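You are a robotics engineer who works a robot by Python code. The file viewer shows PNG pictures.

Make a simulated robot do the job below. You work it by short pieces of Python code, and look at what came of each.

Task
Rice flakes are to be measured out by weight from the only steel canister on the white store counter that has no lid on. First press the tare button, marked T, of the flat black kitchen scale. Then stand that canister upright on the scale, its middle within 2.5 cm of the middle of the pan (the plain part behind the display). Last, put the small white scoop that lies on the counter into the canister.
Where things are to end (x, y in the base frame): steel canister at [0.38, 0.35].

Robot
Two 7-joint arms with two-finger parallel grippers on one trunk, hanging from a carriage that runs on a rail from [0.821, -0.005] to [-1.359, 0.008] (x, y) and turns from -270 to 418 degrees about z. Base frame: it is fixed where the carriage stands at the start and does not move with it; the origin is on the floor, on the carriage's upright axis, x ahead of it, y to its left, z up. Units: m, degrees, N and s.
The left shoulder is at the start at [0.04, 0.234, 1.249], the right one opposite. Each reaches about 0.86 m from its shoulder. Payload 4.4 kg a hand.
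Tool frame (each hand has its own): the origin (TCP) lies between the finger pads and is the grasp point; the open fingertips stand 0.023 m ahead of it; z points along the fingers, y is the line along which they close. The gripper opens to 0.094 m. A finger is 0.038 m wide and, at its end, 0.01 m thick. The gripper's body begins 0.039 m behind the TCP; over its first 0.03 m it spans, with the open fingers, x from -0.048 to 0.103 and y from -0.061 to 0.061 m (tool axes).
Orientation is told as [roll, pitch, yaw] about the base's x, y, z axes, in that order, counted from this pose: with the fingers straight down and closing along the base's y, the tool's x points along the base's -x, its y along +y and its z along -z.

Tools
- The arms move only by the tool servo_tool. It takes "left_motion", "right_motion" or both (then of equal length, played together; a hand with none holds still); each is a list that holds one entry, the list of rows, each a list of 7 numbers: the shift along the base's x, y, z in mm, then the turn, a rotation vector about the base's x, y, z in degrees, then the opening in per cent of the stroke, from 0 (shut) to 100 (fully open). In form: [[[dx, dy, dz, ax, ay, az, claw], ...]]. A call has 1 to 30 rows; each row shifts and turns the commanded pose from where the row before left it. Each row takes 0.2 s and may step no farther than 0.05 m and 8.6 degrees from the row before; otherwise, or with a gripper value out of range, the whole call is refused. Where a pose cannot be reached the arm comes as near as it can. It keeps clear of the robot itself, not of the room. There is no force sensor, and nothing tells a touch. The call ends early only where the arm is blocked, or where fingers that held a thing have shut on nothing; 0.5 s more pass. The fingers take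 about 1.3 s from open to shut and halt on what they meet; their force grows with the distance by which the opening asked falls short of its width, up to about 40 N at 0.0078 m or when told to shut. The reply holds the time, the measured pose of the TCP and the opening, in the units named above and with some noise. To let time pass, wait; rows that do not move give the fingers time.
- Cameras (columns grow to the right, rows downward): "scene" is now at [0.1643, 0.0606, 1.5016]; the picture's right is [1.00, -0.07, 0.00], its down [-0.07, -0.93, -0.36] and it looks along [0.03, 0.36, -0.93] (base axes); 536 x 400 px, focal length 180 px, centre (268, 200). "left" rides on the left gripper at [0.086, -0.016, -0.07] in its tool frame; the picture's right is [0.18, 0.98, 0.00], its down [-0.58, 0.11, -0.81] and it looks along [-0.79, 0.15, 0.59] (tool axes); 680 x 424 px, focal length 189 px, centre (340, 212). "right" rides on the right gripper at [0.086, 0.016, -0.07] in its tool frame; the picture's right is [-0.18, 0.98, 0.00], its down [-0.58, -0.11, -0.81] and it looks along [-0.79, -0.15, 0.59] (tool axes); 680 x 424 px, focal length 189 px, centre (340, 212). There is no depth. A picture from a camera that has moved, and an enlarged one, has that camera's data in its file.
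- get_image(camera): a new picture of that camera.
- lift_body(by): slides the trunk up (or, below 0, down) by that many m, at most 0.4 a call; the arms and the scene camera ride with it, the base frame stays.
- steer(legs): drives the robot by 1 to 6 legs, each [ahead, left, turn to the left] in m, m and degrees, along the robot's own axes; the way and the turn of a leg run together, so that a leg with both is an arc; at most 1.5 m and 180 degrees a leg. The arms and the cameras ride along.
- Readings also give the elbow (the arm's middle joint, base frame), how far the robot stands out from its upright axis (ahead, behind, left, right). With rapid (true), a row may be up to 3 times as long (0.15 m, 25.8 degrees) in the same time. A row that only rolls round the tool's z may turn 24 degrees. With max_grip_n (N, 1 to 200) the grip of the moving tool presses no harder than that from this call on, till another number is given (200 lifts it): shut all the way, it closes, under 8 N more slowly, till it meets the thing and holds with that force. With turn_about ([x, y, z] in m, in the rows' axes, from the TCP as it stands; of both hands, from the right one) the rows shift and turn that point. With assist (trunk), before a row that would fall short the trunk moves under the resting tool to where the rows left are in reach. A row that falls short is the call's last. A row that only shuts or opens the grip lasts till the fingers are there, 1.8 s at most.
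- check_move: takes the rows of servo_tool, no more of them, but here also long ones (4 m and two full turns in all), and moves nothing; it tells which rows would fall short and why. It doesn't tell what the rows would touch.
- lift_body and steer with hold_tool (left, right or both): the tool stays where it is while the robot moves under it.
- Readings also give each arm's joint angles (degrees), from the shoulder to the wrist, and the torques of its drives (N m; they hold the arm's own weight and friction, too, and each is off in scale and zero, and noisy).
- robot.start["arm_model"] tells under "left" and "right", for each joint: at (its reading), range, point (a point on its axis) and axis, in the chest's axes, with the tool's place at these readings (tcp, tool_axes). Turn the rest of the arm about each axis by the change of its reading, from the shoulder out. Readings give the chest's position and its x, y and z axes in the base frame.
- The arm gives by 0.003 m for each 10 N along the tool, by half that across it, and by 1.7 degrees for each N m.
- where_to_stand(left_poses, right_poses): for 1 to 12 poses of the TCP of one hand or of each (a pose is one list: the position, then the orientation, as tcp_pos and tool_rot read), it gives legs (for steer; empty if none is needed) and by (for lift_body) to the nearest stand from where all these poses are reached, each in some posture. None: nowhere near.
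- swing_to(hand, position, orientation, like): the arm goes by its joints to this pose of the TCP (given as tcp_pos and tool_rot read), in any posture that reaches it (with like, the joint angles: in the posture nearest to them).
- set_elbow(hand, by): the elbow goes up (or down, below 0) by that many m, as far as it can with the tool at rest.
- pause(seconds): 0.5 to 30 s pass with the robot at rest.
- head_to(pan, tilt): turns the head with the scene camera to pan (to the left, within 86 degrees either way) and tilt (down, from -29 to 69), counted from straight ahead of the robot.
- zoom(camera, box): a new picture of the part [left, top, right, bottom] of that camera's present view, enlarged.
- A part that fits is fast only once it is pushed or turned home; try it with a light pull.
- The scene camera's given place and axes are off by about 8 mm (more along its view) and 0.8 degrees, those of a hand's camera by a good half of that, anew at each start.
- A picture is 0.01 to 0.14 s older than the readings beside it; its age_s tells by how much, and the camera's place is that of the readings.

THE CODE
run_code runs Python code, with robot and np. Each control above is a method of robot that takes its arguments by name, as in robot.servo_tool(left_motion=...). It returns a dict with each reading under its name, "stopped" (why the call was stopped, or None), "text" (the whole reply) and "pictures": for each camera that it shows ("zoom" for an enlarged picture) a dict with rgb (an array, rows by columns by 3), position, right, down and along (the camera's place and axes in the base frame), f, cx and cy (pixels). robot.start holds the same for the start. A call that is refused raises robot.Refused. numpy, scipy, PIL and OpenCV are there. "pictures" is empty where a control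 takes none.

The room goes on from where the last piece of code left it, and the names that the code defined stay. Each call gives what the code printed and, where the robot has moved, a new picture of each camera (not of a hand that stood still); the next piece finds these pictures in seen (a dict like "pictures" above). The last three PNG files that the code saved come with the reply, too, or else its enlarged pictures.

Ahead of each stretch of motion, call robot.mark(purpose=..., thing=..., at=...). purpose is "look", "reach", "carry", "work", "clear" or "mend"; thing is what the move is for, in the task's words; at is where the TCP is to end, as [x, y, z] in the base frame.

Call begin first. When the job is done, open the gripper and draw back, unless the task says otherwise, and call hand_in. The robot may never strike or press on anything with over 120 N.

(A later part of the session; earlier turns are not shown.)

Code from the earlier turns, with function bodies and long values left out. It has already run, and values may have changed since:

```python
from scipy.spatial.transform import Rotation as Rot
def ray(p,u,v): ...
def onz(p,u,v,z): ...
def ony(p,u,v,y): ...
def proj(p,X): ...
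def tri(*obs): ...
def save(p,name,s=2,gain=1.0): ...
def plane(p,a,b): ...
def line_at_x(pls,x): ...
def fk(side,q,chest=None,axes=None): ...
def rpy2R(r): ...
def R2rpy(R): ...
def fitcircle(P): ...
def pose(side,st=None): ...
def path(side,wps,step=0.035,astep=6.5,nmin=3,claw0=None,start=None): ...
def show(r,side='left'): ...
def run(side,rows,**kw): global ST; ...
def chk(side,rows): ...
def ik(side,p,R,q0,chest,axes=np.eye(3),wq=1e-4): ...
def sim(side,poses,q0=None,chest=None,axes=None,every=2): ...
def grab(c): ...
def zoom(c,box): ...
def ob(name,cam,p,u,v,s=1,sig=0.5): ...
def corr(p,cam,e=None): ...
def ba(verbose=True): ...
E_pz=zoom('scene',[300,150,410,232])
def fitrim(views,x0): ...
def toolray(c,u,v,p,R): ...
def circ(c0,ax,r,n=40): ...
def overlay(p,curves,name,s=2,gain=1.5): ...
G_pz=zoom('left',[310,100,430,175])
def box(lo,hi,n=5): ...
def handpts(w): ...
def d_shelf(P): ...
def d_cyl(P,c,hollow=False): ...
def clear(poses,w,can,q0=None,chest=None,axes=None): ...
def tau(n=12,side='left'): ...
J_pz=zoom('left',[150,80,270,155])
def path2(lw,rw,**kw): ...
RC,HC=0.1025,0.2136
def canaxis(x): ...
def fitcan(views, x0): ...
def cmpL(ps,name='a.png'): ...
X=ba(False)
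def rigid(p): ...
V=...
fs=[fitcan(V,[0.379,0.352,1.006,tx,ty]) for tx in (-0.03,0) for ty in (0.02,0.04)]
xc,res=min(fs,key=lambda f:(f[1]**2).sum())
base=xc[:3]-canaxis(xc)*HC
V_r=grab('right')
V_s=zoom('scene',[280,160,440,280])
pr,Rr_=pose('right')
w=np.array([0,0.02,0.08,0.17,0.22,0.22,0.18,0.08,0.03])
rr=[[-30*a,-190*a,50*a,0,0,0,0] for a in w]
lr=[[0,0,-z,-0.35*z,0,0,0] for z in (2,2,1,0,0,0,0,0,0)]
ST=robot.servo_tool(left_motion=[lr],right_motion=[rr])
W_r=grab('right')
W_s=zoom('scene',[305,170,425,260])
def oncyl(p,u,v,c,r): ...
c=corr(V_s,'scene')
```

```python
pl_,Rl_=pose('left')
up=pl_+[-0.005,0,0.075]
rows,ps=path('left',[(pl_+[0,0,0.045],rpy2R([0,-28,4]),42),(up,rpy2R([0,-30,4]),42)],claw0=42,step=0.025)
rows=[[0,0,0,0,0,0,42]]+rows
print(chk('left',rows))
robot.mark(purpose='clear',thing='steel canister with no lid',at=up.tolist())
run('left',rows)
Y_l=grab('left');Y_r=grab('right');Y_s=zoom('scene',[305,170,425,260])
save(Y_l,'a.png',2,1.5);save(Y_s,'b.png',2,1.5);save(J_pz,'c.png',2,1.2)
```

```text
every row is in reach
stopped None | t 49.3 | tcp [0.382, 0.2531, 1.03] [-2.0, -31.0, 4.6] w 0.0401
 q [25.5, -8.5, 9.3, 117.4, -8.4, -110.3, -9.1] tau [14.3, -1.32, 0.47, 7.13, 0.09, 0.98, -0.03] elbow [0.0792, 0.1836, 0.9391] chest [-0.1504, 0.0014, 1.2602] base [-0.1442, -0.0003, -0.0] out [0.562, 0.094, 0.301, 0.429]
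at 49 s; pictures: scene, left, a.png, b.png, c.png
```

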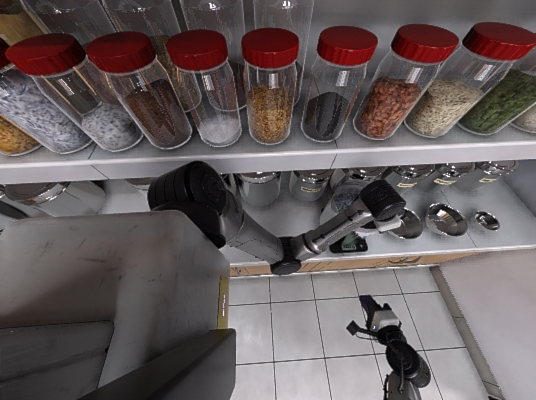

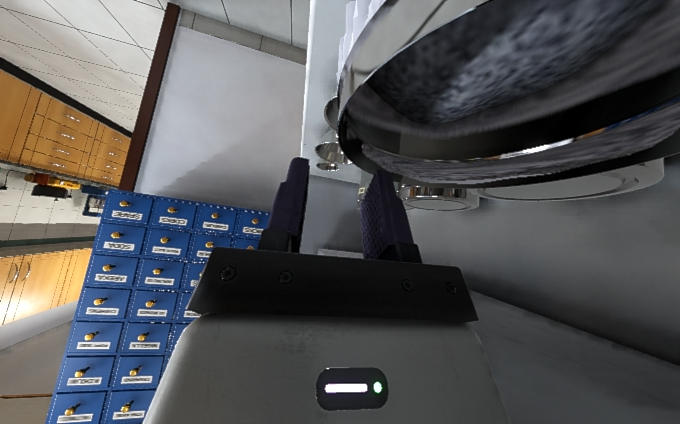

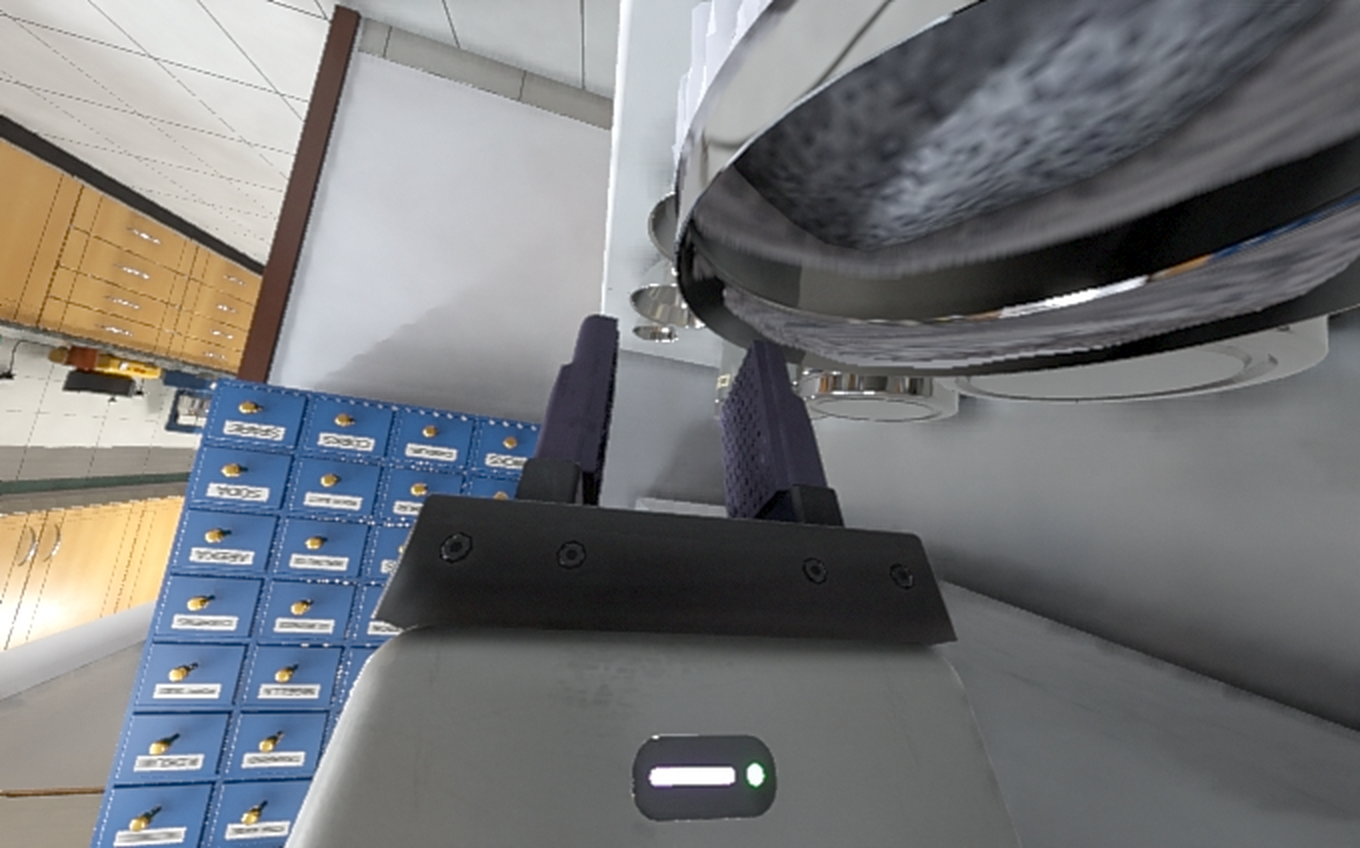

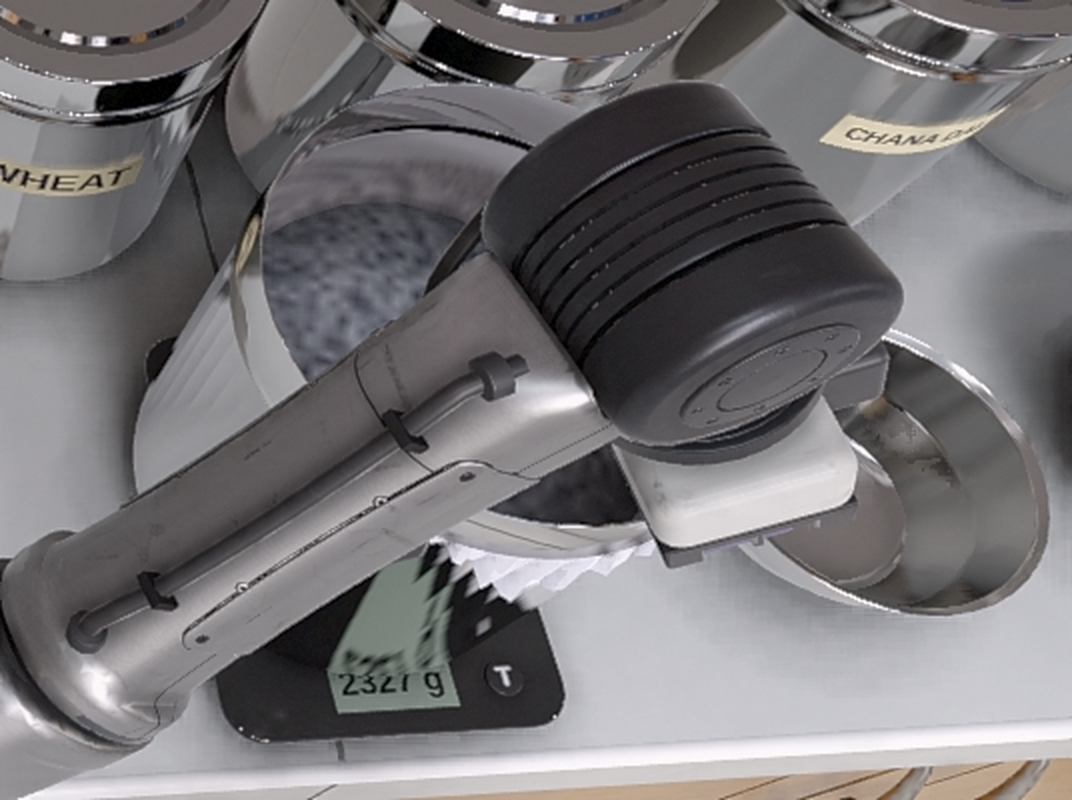

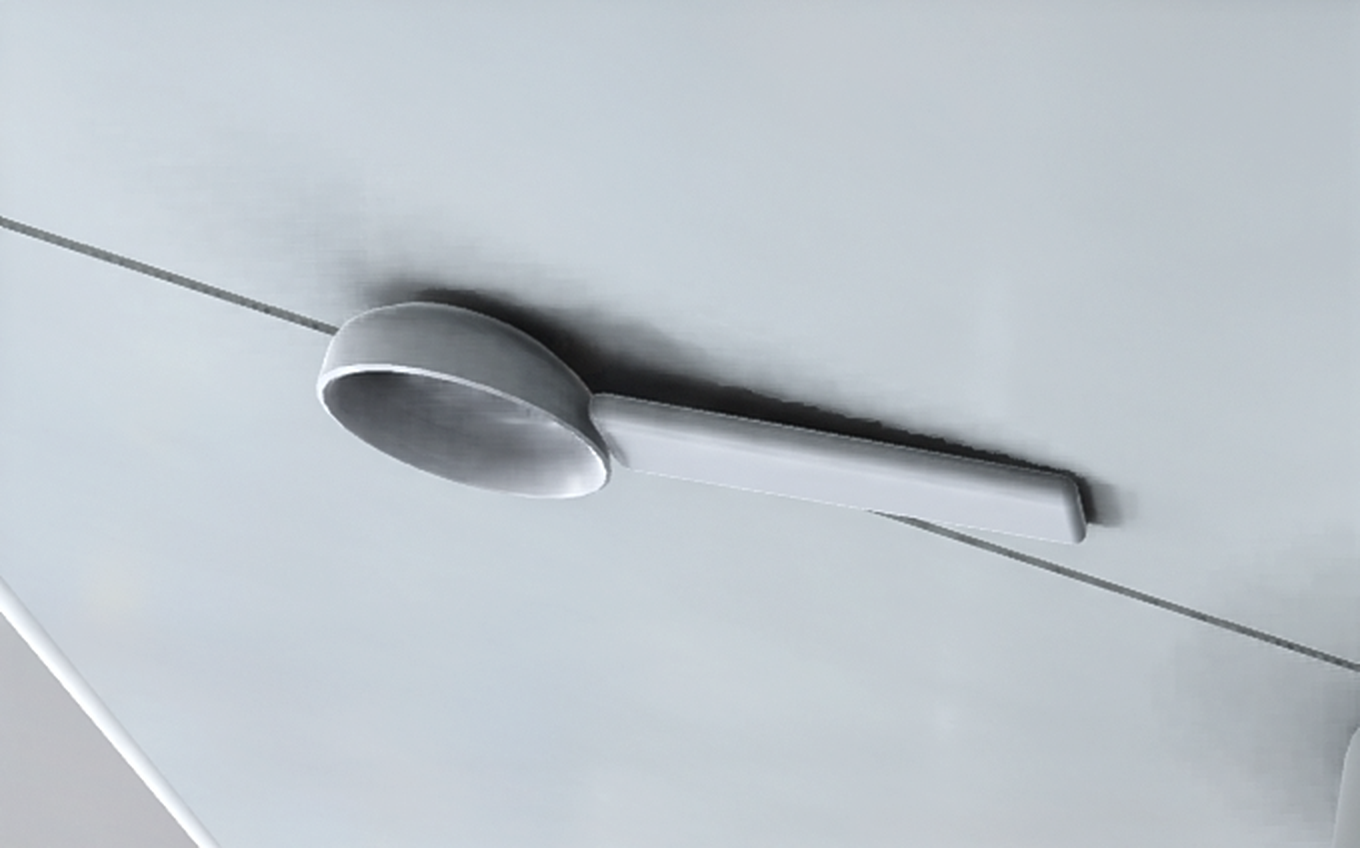

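```python
V=[(Y_s,'scene',2,0,RC,[(263,215),(285,160),(345,106),(450,82),(560,102),(268,290),(305,378),(500,512),(580,524)]),
   (W_s,'scene',2,0,RC,[(660,152),(735,230),(776,330)]),
   (Y_l,'left',2,0,RC,[(980,2),(880,55),(780,118),(710,185),(678,265),(705,322),(830,372),(950,374),(1100,359),(1300,320)])]
xc,res=fitcan(V,[0.382,0.352,0.971,0,0]);print(xc,np.degrees(xc[3:]),res)
c=corr(Y_l,'left')
for uv in [(735,168),(790,218),(850,249),(920,235),(1000,205),(1100,170),(1200,115),(1300,30)]:print(uv,oncyl(c,uv[0]/2,uv[1]/2,xc,0.101))
g,j,e=corr(G_pz,'left'),corr(J_pz,'left'),corr(E_pz,'scene')
bowl=tri((g,465/2,432/2),(j,464/2,431/2),(e,408/2,765/2));hend=tri((g,897/2,420/2),(j,1070/2,520/2),(e,317/2,603/2));hroot=tri((g,562/2,424/2),(j,618/2,447/2),(e,391/2,733/2))
print(bowl,hend,hroot)
print('counter',tri((g,1113/2,522/2),(e,351/2,488/2)))
print('handle w',np.linalg.norm(onz(e,340/2,680/2,0.755)-onz(e,364/2,665/2,0.755)))
```

```text
[0.3797 0.3489 0.9703 0.0068 0.0087] [0.3916 0.4964] [0.0005 0.0003 0.0004 0.0004 0.0002 0.0016 0.0001 0.0003 0.0005 0.0002
 0.0008 0.0013 0.0003 0.0002 0.0007 0.0008 0.0003 0.0008 0.002  0.0001
 0.0006 0.0003]
(735, 168) [0.4545 0.2811 0.8782]
(790, 218) [0.4784 0.3277 0.8788]
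(850, 249) [0.4781 0.3718 0.8884]
(920, 235) [0.461  0.4088 0.8789]
(1000, 205) [0.4325 0.435  0.8706]
(1100, 170) [0.396  0.4486 0.8735]
(1200, 115) [0.3647 0.4488 0.8738]
(1300, 30) [0.3396 0.4416 0.8684]
(array([-0.2604,  0.3258,  0.7558]), [0.0006, 0.0013, 0.0013]) (array([-0.2769,  0.4167,  0.7442]), [0.0008, 0.0015, 0.0009]) (array([-0.2607,  0.346 ,  0.7498]), [0.0011, 0.0007, 0.0005])
counter (array([-0.2406,  0.4857,  0.7387]), [0.0015, 0.0015])
handle w 0.015112931765312738
at 49 s; pictures: none, as the robot has not moved
```

```python
can2=np.array([0.380,0.349,0.971,0.1005])
NB=[np.array([x,y,0.96,0.108]) for x,y in [(-0.443,0.588),(-0.227,0.583),(0.006,0.58),(0.253,0.59),(0.473,0.589)]]
hd=np.array([-0.2769,0.4167])-np.array([-0.2595,0.326]);yawS=np.degrees(np.arctan2(hd[1],hd[0]));hd/=np.linalg.norm(hd);print(yawS)
gs=np.r_[np.array([-0.2595,0.326])+hd*0.047,0.766];Rs=rpy2R([0,4,yawS])
ch1=np.array(ST['chest position'])+[-0.70,0.004,0];p1,R1=pose('left');p1=p1+[-0.70,0.004,0]
rowsA,psA=path('left',[([-0.285,0.31,0.91],rpy2R([0,-14,52]),45),(gs+[0,0,0.045],Rs,45)],start=(p1,R1))
clear(psA[::3]+psA[-1:]+[(gs,Rs)],0.042,can2,chest=ch1)
qA=sim('left',psA+[(gs,Rs)],chest=ch1,every=99)
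Rent=Rot.from_rotvec([10,0,0],degrees=True).as_matrix()@rpy2R([0,22,172]);ent=np.array([0.385,0.318,1.035])
Rpl=rpy2R([0,18,172]);plc=np.array([0.385,0.338,0.915])
D=0.59
rowsB,psB=path('left',[(gs+[0,0,0.04],Rs,0),([-0.24,0.325,0.92],Rot.from_rotvec([8,0,0],degrees=True).as_matrix()@rpy2R([0,12,140]),0),(ent-[D,-0.003,0],Rent,0)],start=(gs,Rs))
print();clear(psB[::2]+psB[-1:],0.015,can2,q0=qA,chest=ch1)
qB=sim('left',psB,q0=qA,chest=ch1,every=99)
rowsC,psC=path('left',[([0.387,0.325,0.965],Rot.from_rotvec([6,0,0],degrees=True).as_matrix()@rpy2R([0,21,172]),0),(plc,Rpl,0)],start=(ent,Rent),step=0.025)
print();clear(psC,0.035,can2,q0=qB,chest=ch1+[D,-0.003,0])
```

```text
100.85975192247616
0 [-0.318  0.257  1.03 ] [  25.   -8.    9.  117.   -8. -110.   -9.] e0.000 shelf w 0.072 fa 0.081 h 0.063 can {'fin': 0.574, 'body': 0.605, 'cam': 0.714} nb 0.198 0.239 elb [-0.62  0.19  0.94]
1 [-0.308  0.27   0.996] [  25.  -10.   11.  111.  -15. -107.   -0.] e0.000 shelf w 0.069 fa 0.084 h 0.069 can {'fin': 0.558, 'body': 0.579, 'cam': 0.689} nb 0.173 0.234 elb [-0.62  0.18  0.94]
2 [-0.295  0.29   0.951] [  27.  -11.   15.  101.  -23. -104.   14.] e0.000 shelf w 0.066 fa 0.090 h 0.094 can {'fin': 0.535, 'body': 0.545, 'cam': 0.646} nb 0.151 0.221 elb [-0.62  0.18  0.94]
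3 [-0.285  0.311  0.909] [  30.  -11.   20.   90.  -29. -103.   28.] e0.000 shelf w 0.069 fa 0.097 h 0.124 can {'fin': 0.521, 'body': 0.518, 'cam': 0.601} nb 0.132 0.204 elb [-0.6   0.18  0.96]
4 [-0.277  0.332  0.87 ] [  34.  -11.   28.   81.  -29. -100.   43.] e0.000 shelf w 0.078 fa 0.101 h 0.162 can {'fin': 0.514, 'body': 0.503, 'cam': 0.559} nb 0.105 0.159 elb [-0.58  0.18  0.97]
5 [-0.271  0.355  0.834] [ 38.  -9.  37.  71. -28. -96.  58.] e0.000 shelf w 0.111 fa 0.117 h 0.202 can {'fin': 0.513, 'body': 0.5, 'cam': 0.52} nb 0.074 0.112 elb [-0.56  0.2   0.98]
6 [-0.268  0.372  0.811] [ 40.  -7.  43.  64. -26. -93.  68.] e0.000 shelf w 0.133 fa 0.133 h 0.225 can {'fin': 0.508, 'body': 0.492, 'cam': 0.487} nb 0.046 0.081 elb [-0.55  0.22  0.99]
7 [-0.268  0.372  0.811] [ 40.  -7.  43.  64. -26. -93.  68.] e0.000 shelf w 0.133 fa 0.133 h 0.225 can {'fin': 0.508, 'body': 0.492, 'cam': 0.487} nb 0.046 0.081 elb [-0.55  0.22  0.99]
8 [-0.268  0.372  0.766] [ 40.  -5.  43.  55. -25. -86.  69.] e0.000 shelf w 0.178 fa 0.161 h 0.270 can {'fin': 0.508, 'body': 0.492, 'cam': 0.487} nb 0.046 0.079 elb [-0.55  0.23  0.99]
0 [-0.318  0.257  1.03 ] [  25.   -8.    9.  117.   -8. -110.   -9.] 0.0 elb [-0.623  0.189  0.938]
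19 [-0.268  0.372  0.766] [ 40.  -5.  44.  55. -26. -86.  69.] 0.0001 elb [-0.552  0.228  0.987]

0 [-0.268  0.372  0.766] [ 40.  -5.  44.  55. -26. -86.  69.] e0.000 shelf w 0.178 fa 0.161 h 0.270 can {'fin': 0.521, 'body': 0.492, 'cam': 0.487} nb 0.046 0.079 elb [-0.55  0.23  0.99]
1 [-0.268  0.372  0.803] [ 40.  -7.  44.  62. -27. -92.  67.] e0.000 shelf w 0.141 fa 0.140 h 0.234 can {'fin': 0.521, 'body': 0.492, 'cam': 0.487} nb 0.046 0.080 elb [-0.55  0.22  0.99]
2 [-0.265  0.363  0.845] [ 42. -11.  45.  71. -30. -95.  76.] e0.000 shelf w 0.100 fa 0.103 h 0.190 can {'fin': 0.514, 'body': 0.489, 'cam': 0.467} nb 0.056 0.100 elb [-0.55  0.19  1.  ]
3 [-0.255  0.343  0.877] [ 44. -15.  46.  76. -34. -96.  87.] e0.000 shelf w 0.072 fa 0.080 h 0.157 can {'fin': 0.502, 'body': 0.482, 'cam': 0.444} nb 0.078 0.132 elb [-0.54  0.17  1.01]
4 [-0.243  0.327  0.909] [ 46. -18.  46.  79. -38. -95.  98.] e0.000 shelf w 0.043 fa 0.063 h 0.125 can {'fin': 0.489, 'body': 0.475, 'cam': 0.423} nb 0.093 0.163 elb [-0.53  0.14  1.02]
5 [-0.232  0.323  0.947] [ 49. -21.  47.  82. -40. -95. 108.] e0.000 shelf w 0.013 fa 0.045 h 0.085 can {'fin': 0.478, 'body': 0.473, 'cam': 0.414} nb 0.103 0.189 elb [-0.53  0.13  1.04]
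6 [-0.22   0.322  0.989] [ 52. -23.  47.  85. -42. -93. 117.] e0.000 shelf w 0.005 fa 0.038 h 0.043 can {'fin': 0.466, 'body': 0.475, 'cam': 0.416} nb 0.122 0.218 elb [-0.52  0.12  1.06]
7 [-0.208  0.321  1.027] [ 55. -23.  45.  86. -43. -92. 127.] e0.000 shelf w 0.013 fa 0.044 h 0.015 can {'fin': 0.458, 'body': 0.48, 'cam': 0.427} nb 0.134 0.245 elb [-0.51  0.11  1.07]
8 [-0.205  0.321  1.035] [ 55. -23.  45.  86. -43. -92. 130.] e0.000 shelf w 0.014 fa 0.046 h 0.012 can {'fin': 0.457, 'body': 0.482, 'cam': 0.43} nb 0.137 0.251 elb [-0.51  0.11  1.08]
0 [-0.268  0.372  0.766] [ 40.  -5.  44.  55. -26. -86.  69.] 0.0 elb [-0.552  0.228  0.987]
15 [-0.205  0.321  1.035] [ 55. -23.  45.  86. -43. -92. 130.] 0.0 elb [-0.508  0.114  1.076]

0 [0.385 0.318 1.035] [ 55. -23.  45.  86. -43. -92. 130.] e0.000 shelf w 0.017 fa 0.049 h 0.015 can {'fin': 0.052, 'body': 0.084, 'cam': 0.145} nb 0.153 0.152 elb [0.08 0.11 1.08]
1 [0.386 0.318 1.027] [ 55. -23.  45.  86. -43. -91. 130.] e0.000 shelf w 0.016 fa 0.047 h 0.018 can {'fin': 0.047, 'body': 0.076, 'cam': 0.137} nb 0.150 0.146 elb [0.08 0.11 1.07]
2 [0.386 0.319 1.009] [ 54. -23.  46.  85. -41. -90. 130.] e0.000 shelf w 0.012 fa 0.044 h 0.026 can {'fin': 0.036, 'body': 0.06, 'cam': 0.12} nb 0.144 0.132 elb [0.08 0.11 1.07]
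3 [0.387 0.322 0.986] [ 53. -22.  48.  83. -40. -88. 131.] e0.000 shelf w 0.007 fa 0.040 h 0.045 can {'fin': 0.032, 'body': 0.04, 'cam': 0.096} nb 0.137 0.113 elb [0.08 0.12 1.06]
4 [0.387 0.325 0.963] [ 52. -21.  49.  81. -38. -87. 131.] e0.000 shelf w 0.010 fa 0.042 h 0.061 can {'fin': 0.035, 'body': 0.026, 'cam': 0.073} nb 0.133 0.093 elb [0.07 0.12 1.05]
5 [0.386 0.33  0.94 ] [ 51. -19.  51.  78. -36. -86. 131.] e0.000 shelf w 0.023 fa 0.044 h 0.082 can {'fin': 0.039, 'body': 0.024, 'cam': 0.05} nb 0.121 0.074 elb [0.07 0.13 1.05]
6 [0.386 0.335 0.923] [ 51. -18.  53.  75. -35. -86. 131.] e0.000 shelf w 0.039 fa 0.049 h 0.100 can {'fin': 0.044, 'body': 0.024, 'cam': 0.032} nb 0.112 0.060 elb [0.07 0.14 1.05]
7 [0.385 0.338 0.915] [ 51. -17.  53.  74. -35. -86. 131.] e0.000 shelf w 0.047 fa 0.053 h 0.108 can {'fin': 0.046, 'body': 0.025, 'cam': 0.024} nb 0.109 0.054 elb [0.08 0.15 1.05]
at 49 s; pictures: none, as the robot has not moved
```

```python
robot.mark(purpose='reach',thing='small white scoop',at=gs.tolist())
ST=robot.steer(legs=[[-0.70,0,0]]);show(ST)
Z_c=zoom('scene',[446,150,536,250]);Z_p=zoom('scene',[310,190,400,257])
rowsA,psA=path('left',[([-0.285,0.31,0.91],rpy2R([0,-14,52]),45),(gs+[0,0,0.04],Rs,45)])
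t=chk('left',rowsA);print(t)
if t=='every row is in reach' and ST['stopped'] is None:
    run('left',rowsA)
    Z_l=zoom('left',[220,30,460,250]);Z_r=zoom('right',[340,0,500,140])
    save(Z_l,'a.png',2,1.2);save(Z_r,'b.png',2,1.2)
save(Z_c,'c.png',2,1.4)
```

```text
stopped None | t 53.5 | tcp [-0.319, 0.2545, 1.0296] [-2.0, -30.9, 4.5] w 0.0401
 q [25.4, -8.5, 9.3, 117.4, -8.4, -110.3, -9.1] tau [13.63, -1.56, 0.91, 7.78, 0.16, 0.9, -0.15] elbow [-0.6223, 0.1899, 0.9381] chest [-0.8518, 0.0036, 1.2609] base [-0.8477, 0.0026, 0.1] out [0.561, 0.094, 0.301, 0.43]
every row is in reach
stopped None | t 57.5 | tcp [-0.268, 0.3725, 0.807] [0.0, 3.9, 100.8] w 0.0427
 q [40.8, -6.9, 44.4, 62.5, -27.9, -92.0, 66.9] tau [18.08, 1.4, -1.85, 7.98, 0.07, 0.24, 0.14] elbow [-0.5494, 0.2109, 0.991] chest [-0.8518, 0.0035, 1.2609] base [-0.848, 0.0026, 0.1] out [0.636, 0.094, 0.436, 0.43]
at 57 s; pictures: scene, right, left, a.png, b.png, c.png
```

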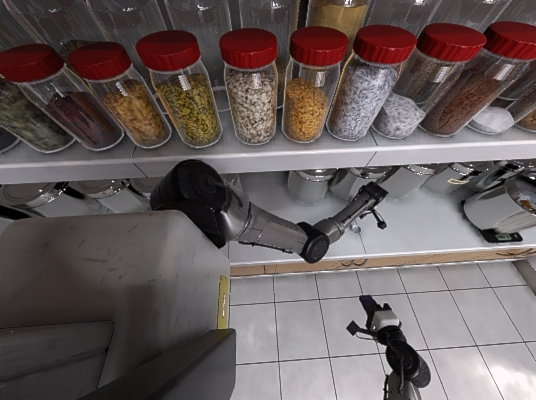

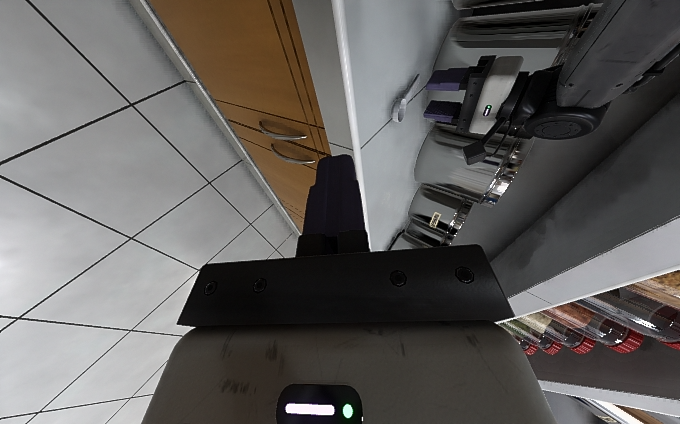

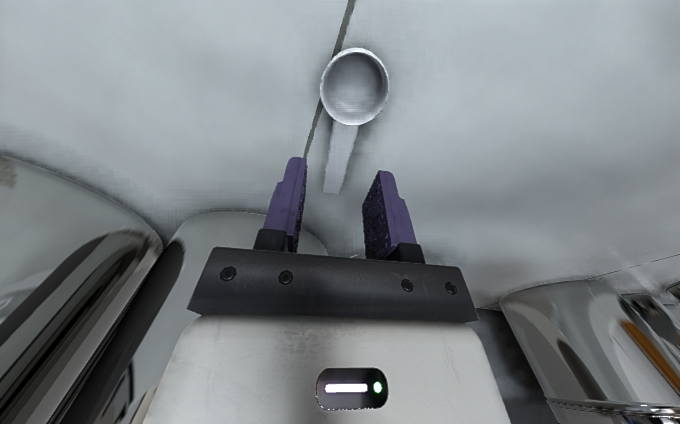

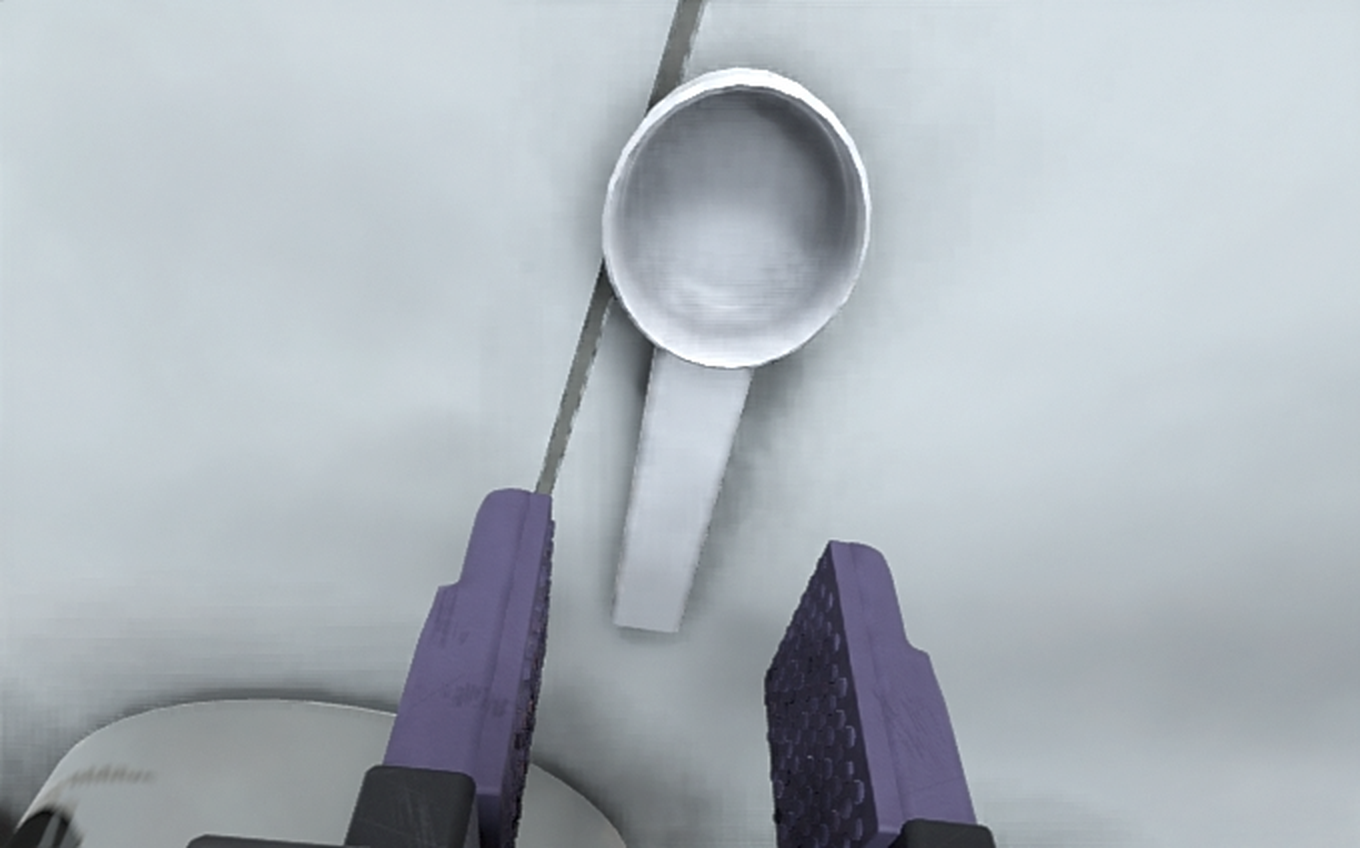

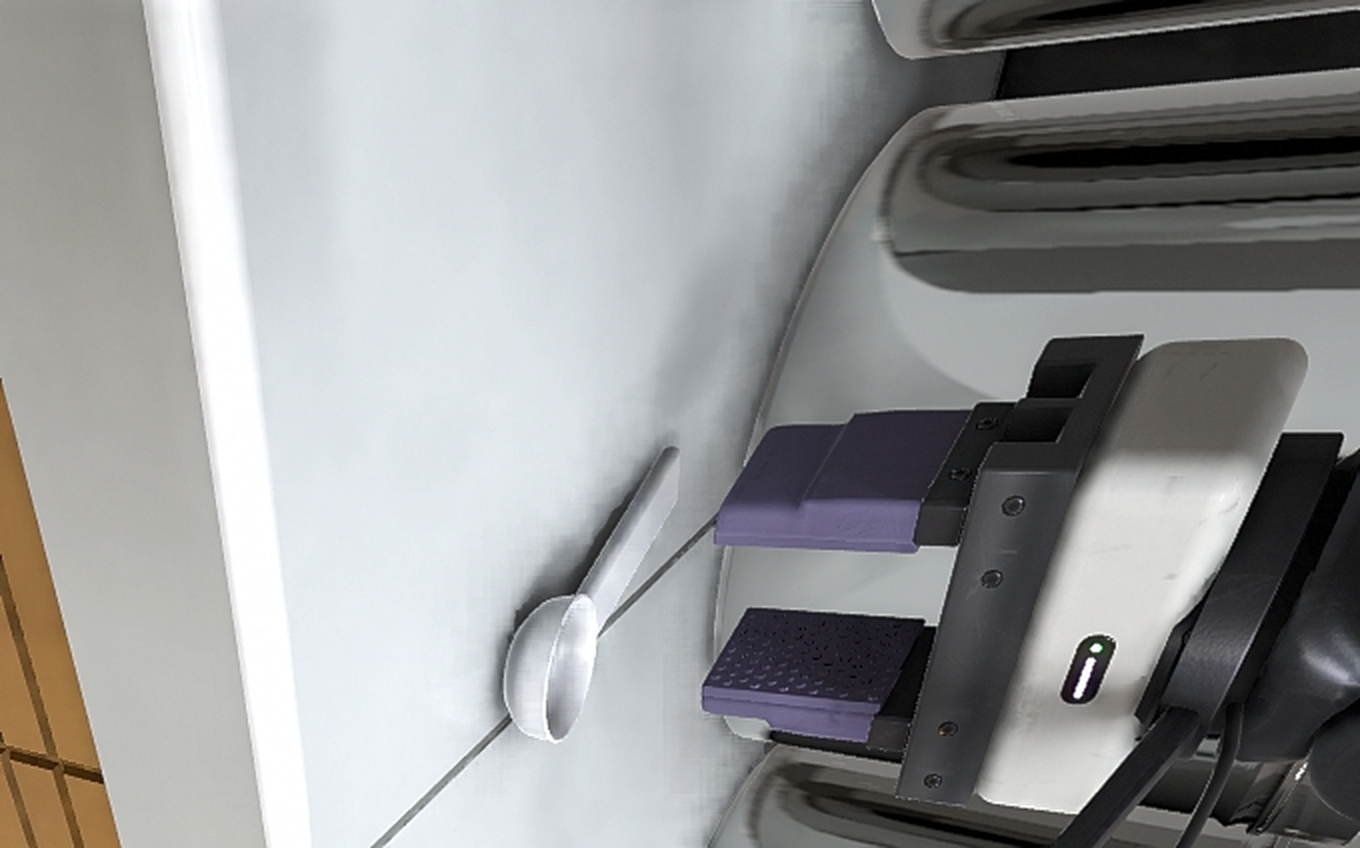

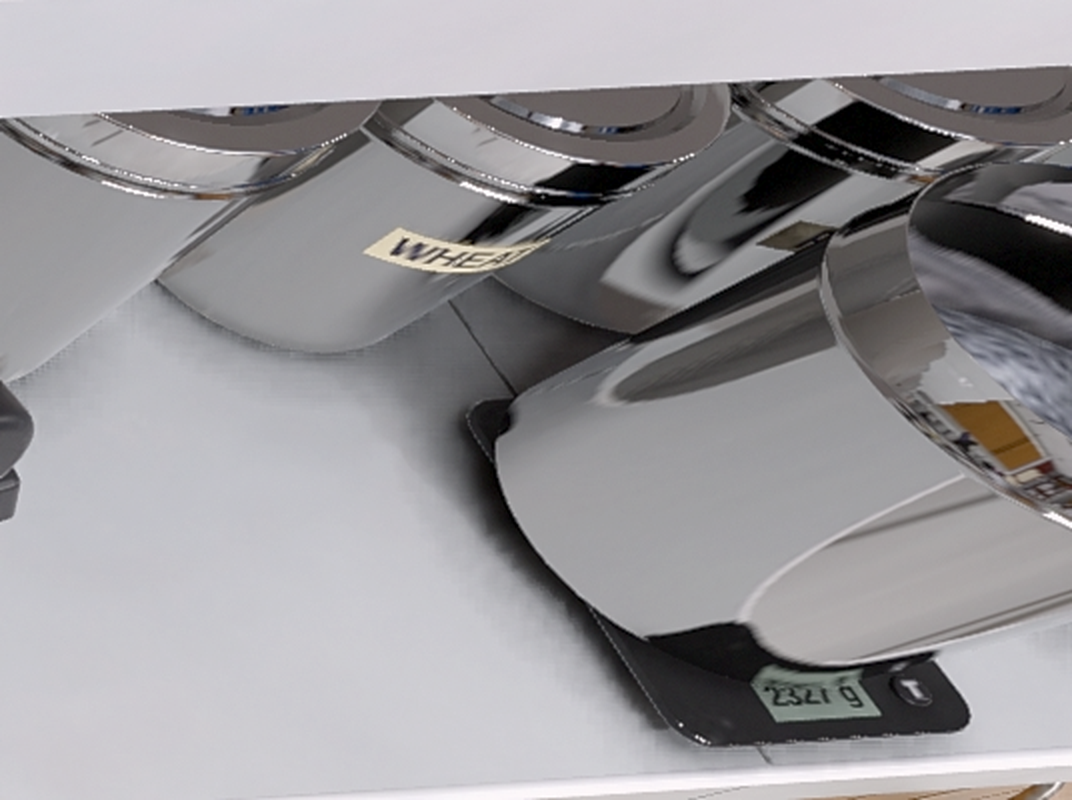

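```python
zl,zr=corr(Z_l,'left'),corr(Z_r,'right')
bowl=tri((g,465/2,432/2),(j,464/2,431/2),(zl,736/2,225/2),(zr,571/2,668/2));hend=tri((g,897/2,420/2),(j,1070/2,520/2),(zl,646/2,627/2),(zr,678/2,476/2))
print(bowl,hend)
print('root',onz(zl,701/2,372/2,0.752),'mid',onz(zl,673/2,500/2,0.7495))
# seam line: planes from several views
pls=[plane(zl,(692/2,2/2),(545/2,485/2)),plane(zr,(378/2,846/2),(715/2,522/2)),plane(j,(0,221/2),(1358/2,667/2)),plane(g,(0,306/2),(1110/2,521/2))]
for y in (0.3,0.37):print('seam',np.linalg.lstsq(np.array([[n[0],n[2]] for n,c in pls]),np.array([c-n[1]*y for n,c in pls]),rcond=None)[0])
p_,R_=pose('left')
for t,uv in [((.019,.0213,.022),(716,542)),((.019,-.0213,.022),(703,686)),((-.019,-.0213,.022),(748,608))]:print(proj(zr,p_+R_@np.array(t))*2,uv)
print(zr['f']*2/np.dot(p_-zr['position'],zr['along'])/1000,'px per mm')
```

```text
(array([-0.2576,  0.3243,  0.7552]), [0.0015, 0.0016, 0.0025, 0.0025]) (array([-0.2754,  0.416 ,  0.7441]), [0.0011, 0.0018, 0.0013, 0.0027])
root [-0.2616  0.3454  0.752 ] mid [-0.2673  0.3733  0.7495]
seam [-0.2421  0.738 ]
seam [-0.2416  0.7384]
[713.977  539.2394] (716, 542)
[703.3746 676.317 ] (703, 686)
[750.8341 595.6523] (748, 608)
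3.4395647267220877 px per mm
at 57 s; pictures: none, as the robot has not moved
```

```python
gs=np.array([-0.2668,0.371,0.7652]);Rs=rpy2R([0,4,101.2])
rows,ps=path('left',[(gs,Rs,32)],step=0.012)
robot.mark(purpose='reach',thing='small white scoop',at=gs.tolist())
run('left',rows+[[0,0,0,0,0,0,0]],max_grip_n=15)
a_l=zoom('left',[250,80,430,230]);a_r=zoom('right',[370,50,470,140]);save(a_l,'a.png',2,1.2);save(a_r,'b.png',2,1.2)
Rx=lambda a:Rot.from_rotvec([a,0,0],degrees=True).as_matrix()
Rent=Rx(16)@rpy2R([0,22,176]);ent=np.array([0.385,0.312,1.04]);D=0.585
rowsB,psB=path('left',[(gs+[0,0,0.04],Rs,0),([-0.24,0.32,0.92],Rx(13)@rpy2R([0,12,142]),0),(ent-[D,-0.003,0],Rent,0)],claw0=0)
print(chk('left',rowsB));clear(psB[::2]+psB[-1:],0.015,can2)
```

```text
stopped None | t 60.5 | tcp [-0.2659, 0.3698, 0.7651] [0.2, 3.9, 101.3] w 0.0174
 q [40.6, -4.9, 45.3, 53.8, -26.9, -85.0, 69.3] tau [18.11, 2.59, -1.38, 7.65, 0.24, 0.38, -0.12] elbow [-0.5513, 0.2288, 0.9894] chest [-0.8517, 0.0036, 1.2609] base [-0.848, 0.0026, 0.1] out [0.638, 0.094, 0.435, 0.43]
every row is in reach
0 [-0.266  0.37   0.765] [ 41.  -5.  45.  53. -27. -85.  70.] e0.000 shelf w 0.179 fa 0.160 h 0.272 can {'fin': 0.518, 'body': 0.49, 'cam': 0.484} nb 0.048 0.080 elb [-0.55  0.23  0.99]
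1 [-0.267  0.371  0.803] [ 41.  -7.  45.  61. -28. -91.  68.] e0.000 shelf w 0.141 fa 0.139 h 0.233 can {'fin': 0.519, 'body': 0.491, 'cam': 0.485} nb 0.047 0.081 elb [-0.55  0.22  0.99]
2 [-0.263  0.361  0.846] [ 42. -11.  45.  71. -31. -94.  77.] e0.000 shelf w 0.101 fa 0.103 h 0.189 can {'fin': 0.512, 'body': 0.488, 'cam': 0.465} nb 0.062 0.106 elb [-0.55  0.19  1.  ]
3 [-0.254  0.339  0.878] [ 43. -16.  45.  76. -36. -93.  88.] e0.000 shelf w 0.071 fa 0.084 h 0.156 can {'fin': 0.501, 'body': 0.482, 'cam': 0.443} nb 0.086 0.143 elb [-0.54  0.16  1.01]
4 [-0.243  0.322  0.909] [ 45. -20.  45.  79. -41. -92. 101.] e0.000 shelf w 0.048 fa 0.075 h 0.123 can {'fin': 0.489, 'body': 0.476, 'cam': 0.423} nb 0.104 0.178 elb [-0.54  0.13  1.02]
5 [-0.232  0.318  0.949] [ 48. -22.  45.  83. -44. -91. 111.] e0.000 shelf w 0.030 fa 0.062 h 0.085 can {'fin': 0.478, 'body': 0.474, 'cam': 0.414} nb 0.114 0.205 elb [-0.53  0.12  1.04]
6 [-0.217  0.316  0.992] [ 50. -23.  43.  85. -45. -90. 122.] e0.000 shelf w 0.029 fa 0.060 h 0.048 can {'fin': 0.465, 'body': 0.476, 'cam': 0.417} nb 0.129 0.234 elb [-0.53  0.11  1.05]
7 [-0.203  0.315  1.032] [ 52. -23.  40.  86. -47. -89. 133.] e0.000 shelf w 0.039 fa 0.067 h 0.028 can {'fin': 0.455, 'body': 0.481, 'cam': 0.426} nb 0.141 0.261 elb [-0.52  0.11  1.07]
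8 [-0.2    0.315  1.04 ] [ 53. -23.  40.  86. -47. -89. 136.] e0.000 shelf w 0.041 fa 0.069 h 0.028 can {'fin': 0.454, 'body': 0.482, 'cam': 0.428} nb 0.144 0.266 elb [-0.52  0.11  1.07]
at 60 s; pictures: scene, left, a.png, b.png
```

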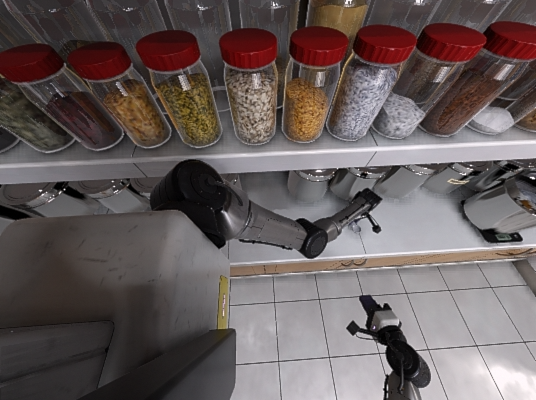

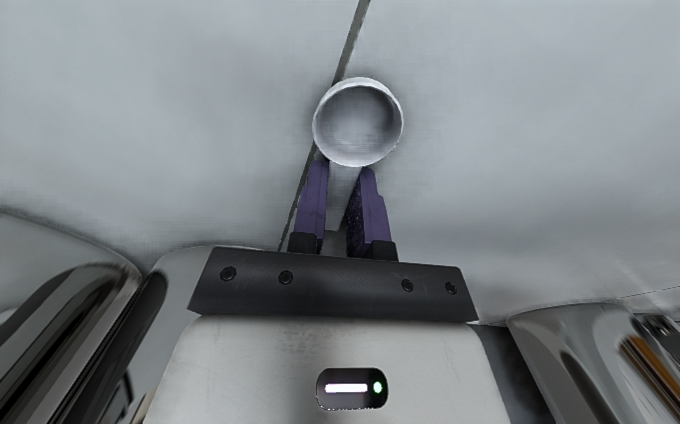

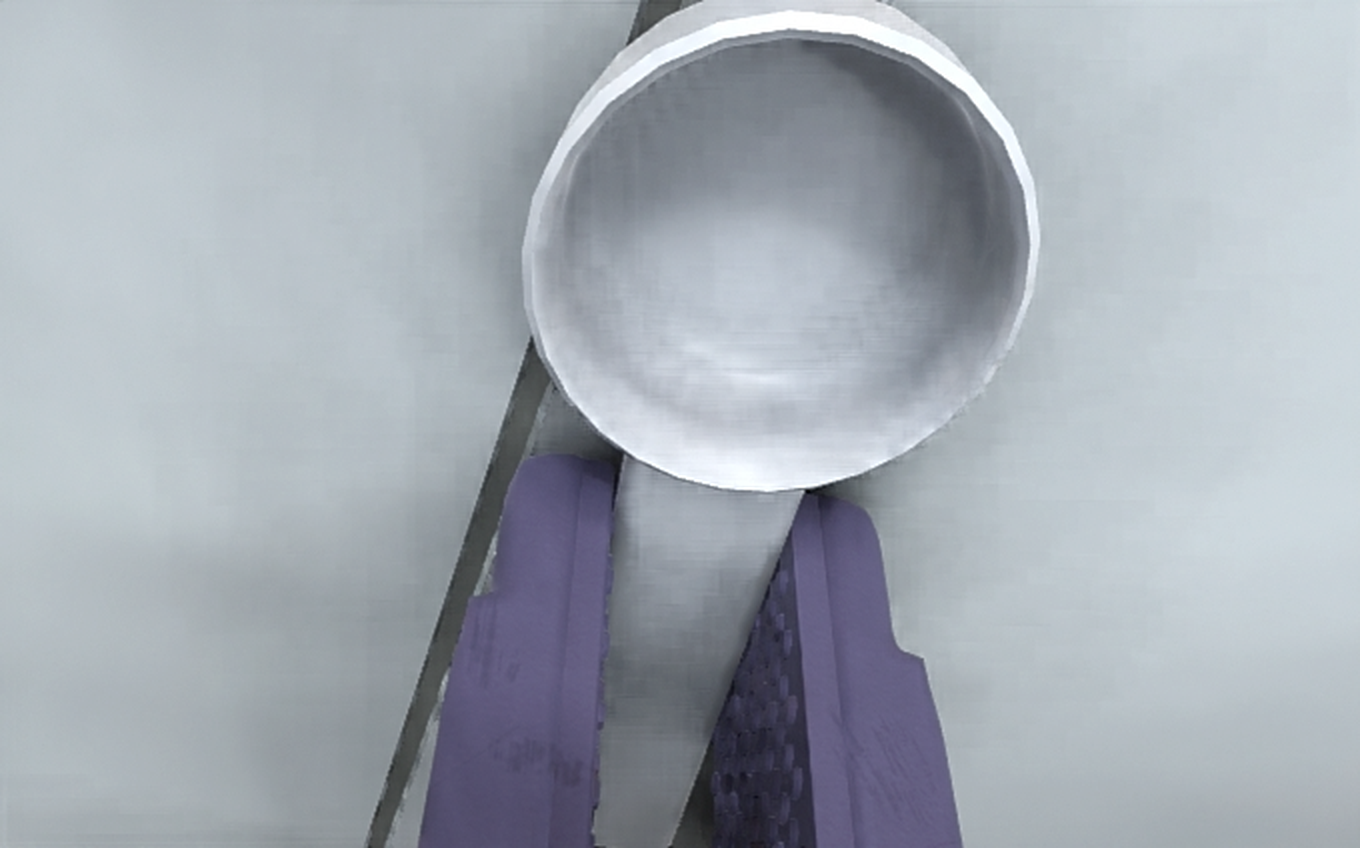

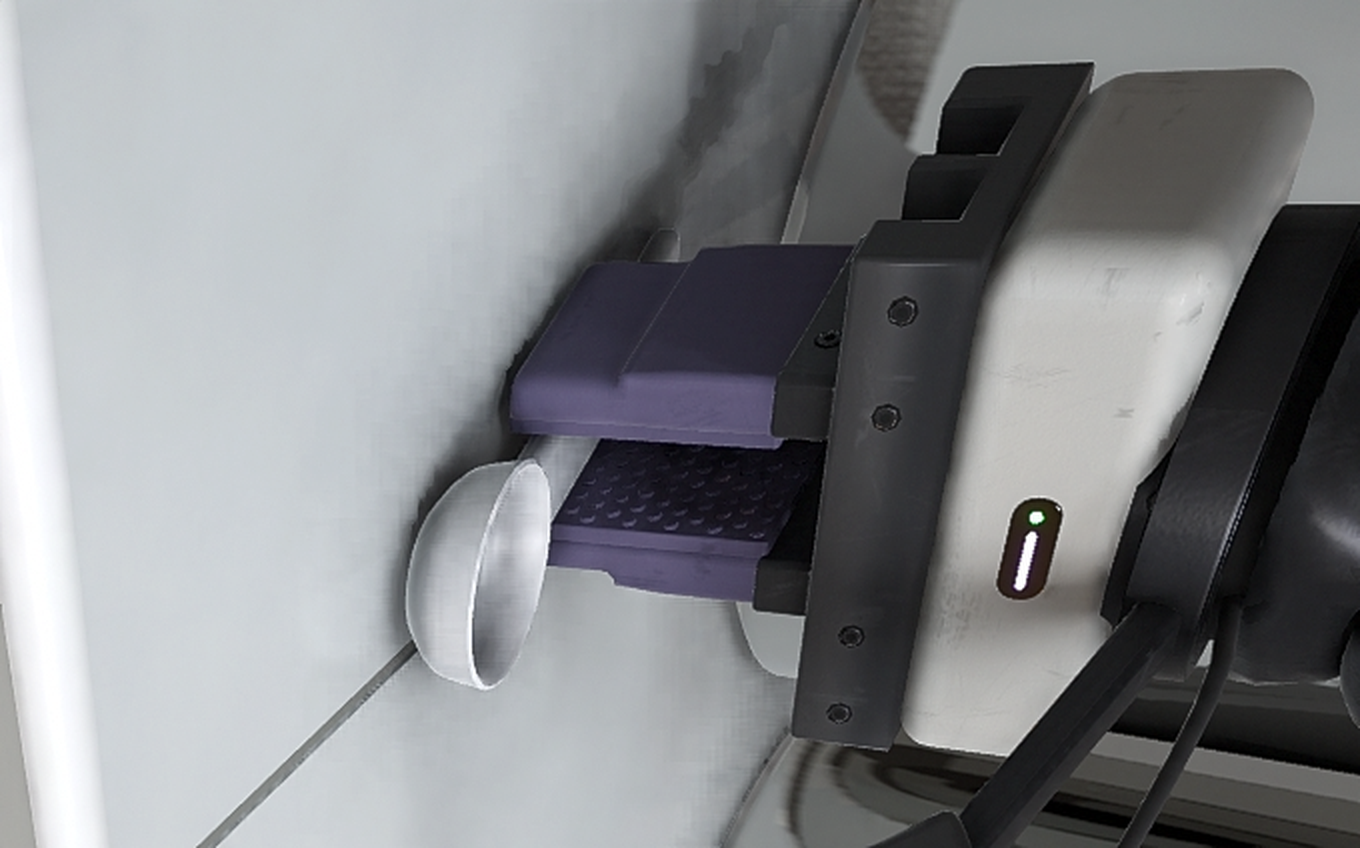

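```python
pS,RS=pose('left')
robot.mark(purpose='carry',thing='small white scoop',at=[0.385,0.338,0.915])
run('left',rowsB)
b_l=grab('left')
p_,R_=pose('left')
sc=np.array([RS.T@(np.array(x)-pS) for x in [(-0.2754,0.417,0.74),(-0.2576,0.3243,0.7395),(-0.254,0.305,0.757)]]);print(p_+sc@R_.T)
clear([(p_,R_)],0.017,can2)
```

```text
stopped None | t 64.5 | tcp [-0.2012, 0.3152, 1.0401] [-17.2, 20.1, 169.8] w 0.0174
 q [48.2, -16.7, 28.9, 86.1, -38.4, -94.8, 141.8] tau [18.46, -1.09, -3.05, 8.03, 0.2, 1.04, -0.04] elbow [-0.5225, 0.1473, 1.0383] chest [-0.8518, 0.0035, 1.2605] base [-0.848, 0.0026, 0.1] out [0.728, 0.094, 0.354, 0.43]
[[-0.239   0.3286  1.0035]
 [-0.1494  0.3139  1.0294]
 [-0.1363  0.3063  1.051 ]]
0 [-0.201  0.315  1.04 ] [ 48. -17.  29.  86. -38. -95. 142.] e0.000 shelf w 0.042 fa 0.066 h 0.028 can {'fin': 0.455, 'body': 0.484, 'cam': 0.429} nb 0.143 0.262 elb [-0.52  0.14  1.04]
at 64 s; pictures: scene, left
```

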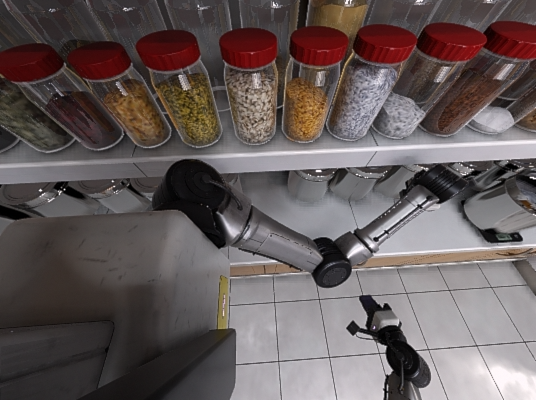

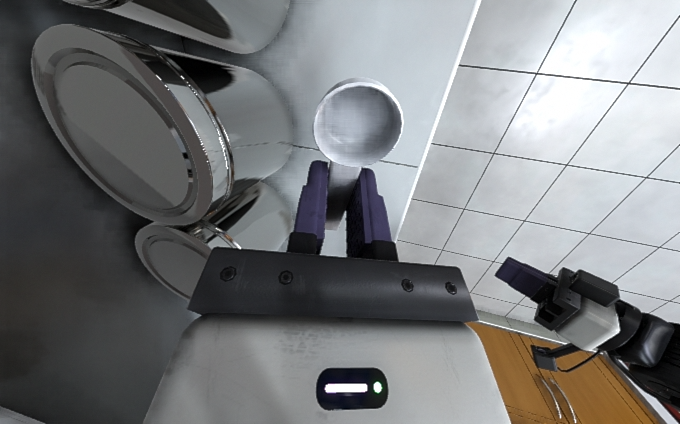

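```python
ST=robot.steer(legs=[[0.575,0,0]]);show(ST)
c_l=grab('left');c_s=zoom('scene',[330,150,490,270])
overlay(corr(c_l,'left'),[circ(can2[:3],[0,0,1],0.1025,120),circ([can2[0],can2[1],0.875],[0,0,1],0.101,120)],'a.png');save(c_s,'b.png',2,1.4)
```

```text
stopped None | t 69.4 | tcp [0.3726, 0.3113, 1.0403] [-17.2, 20.2, 169.4] w 0.0174
 q [48.2, -16.8, 29.0, 86.1, -38.4, -94.7, 141.7] tau [19.19, -1.12, -3.26, 6.92, 0.02, 0.91, -0.07] elbow [0.0492, 0.1406, 1.0363] chest [-0.2805, 0.0021, 1.2599] base [-0.2793, 0.001, -0.3] out [0.728, 0.094, 0.355, 0.43]
at 69 s; pictures: scene, right, left, a.png, b.png
```

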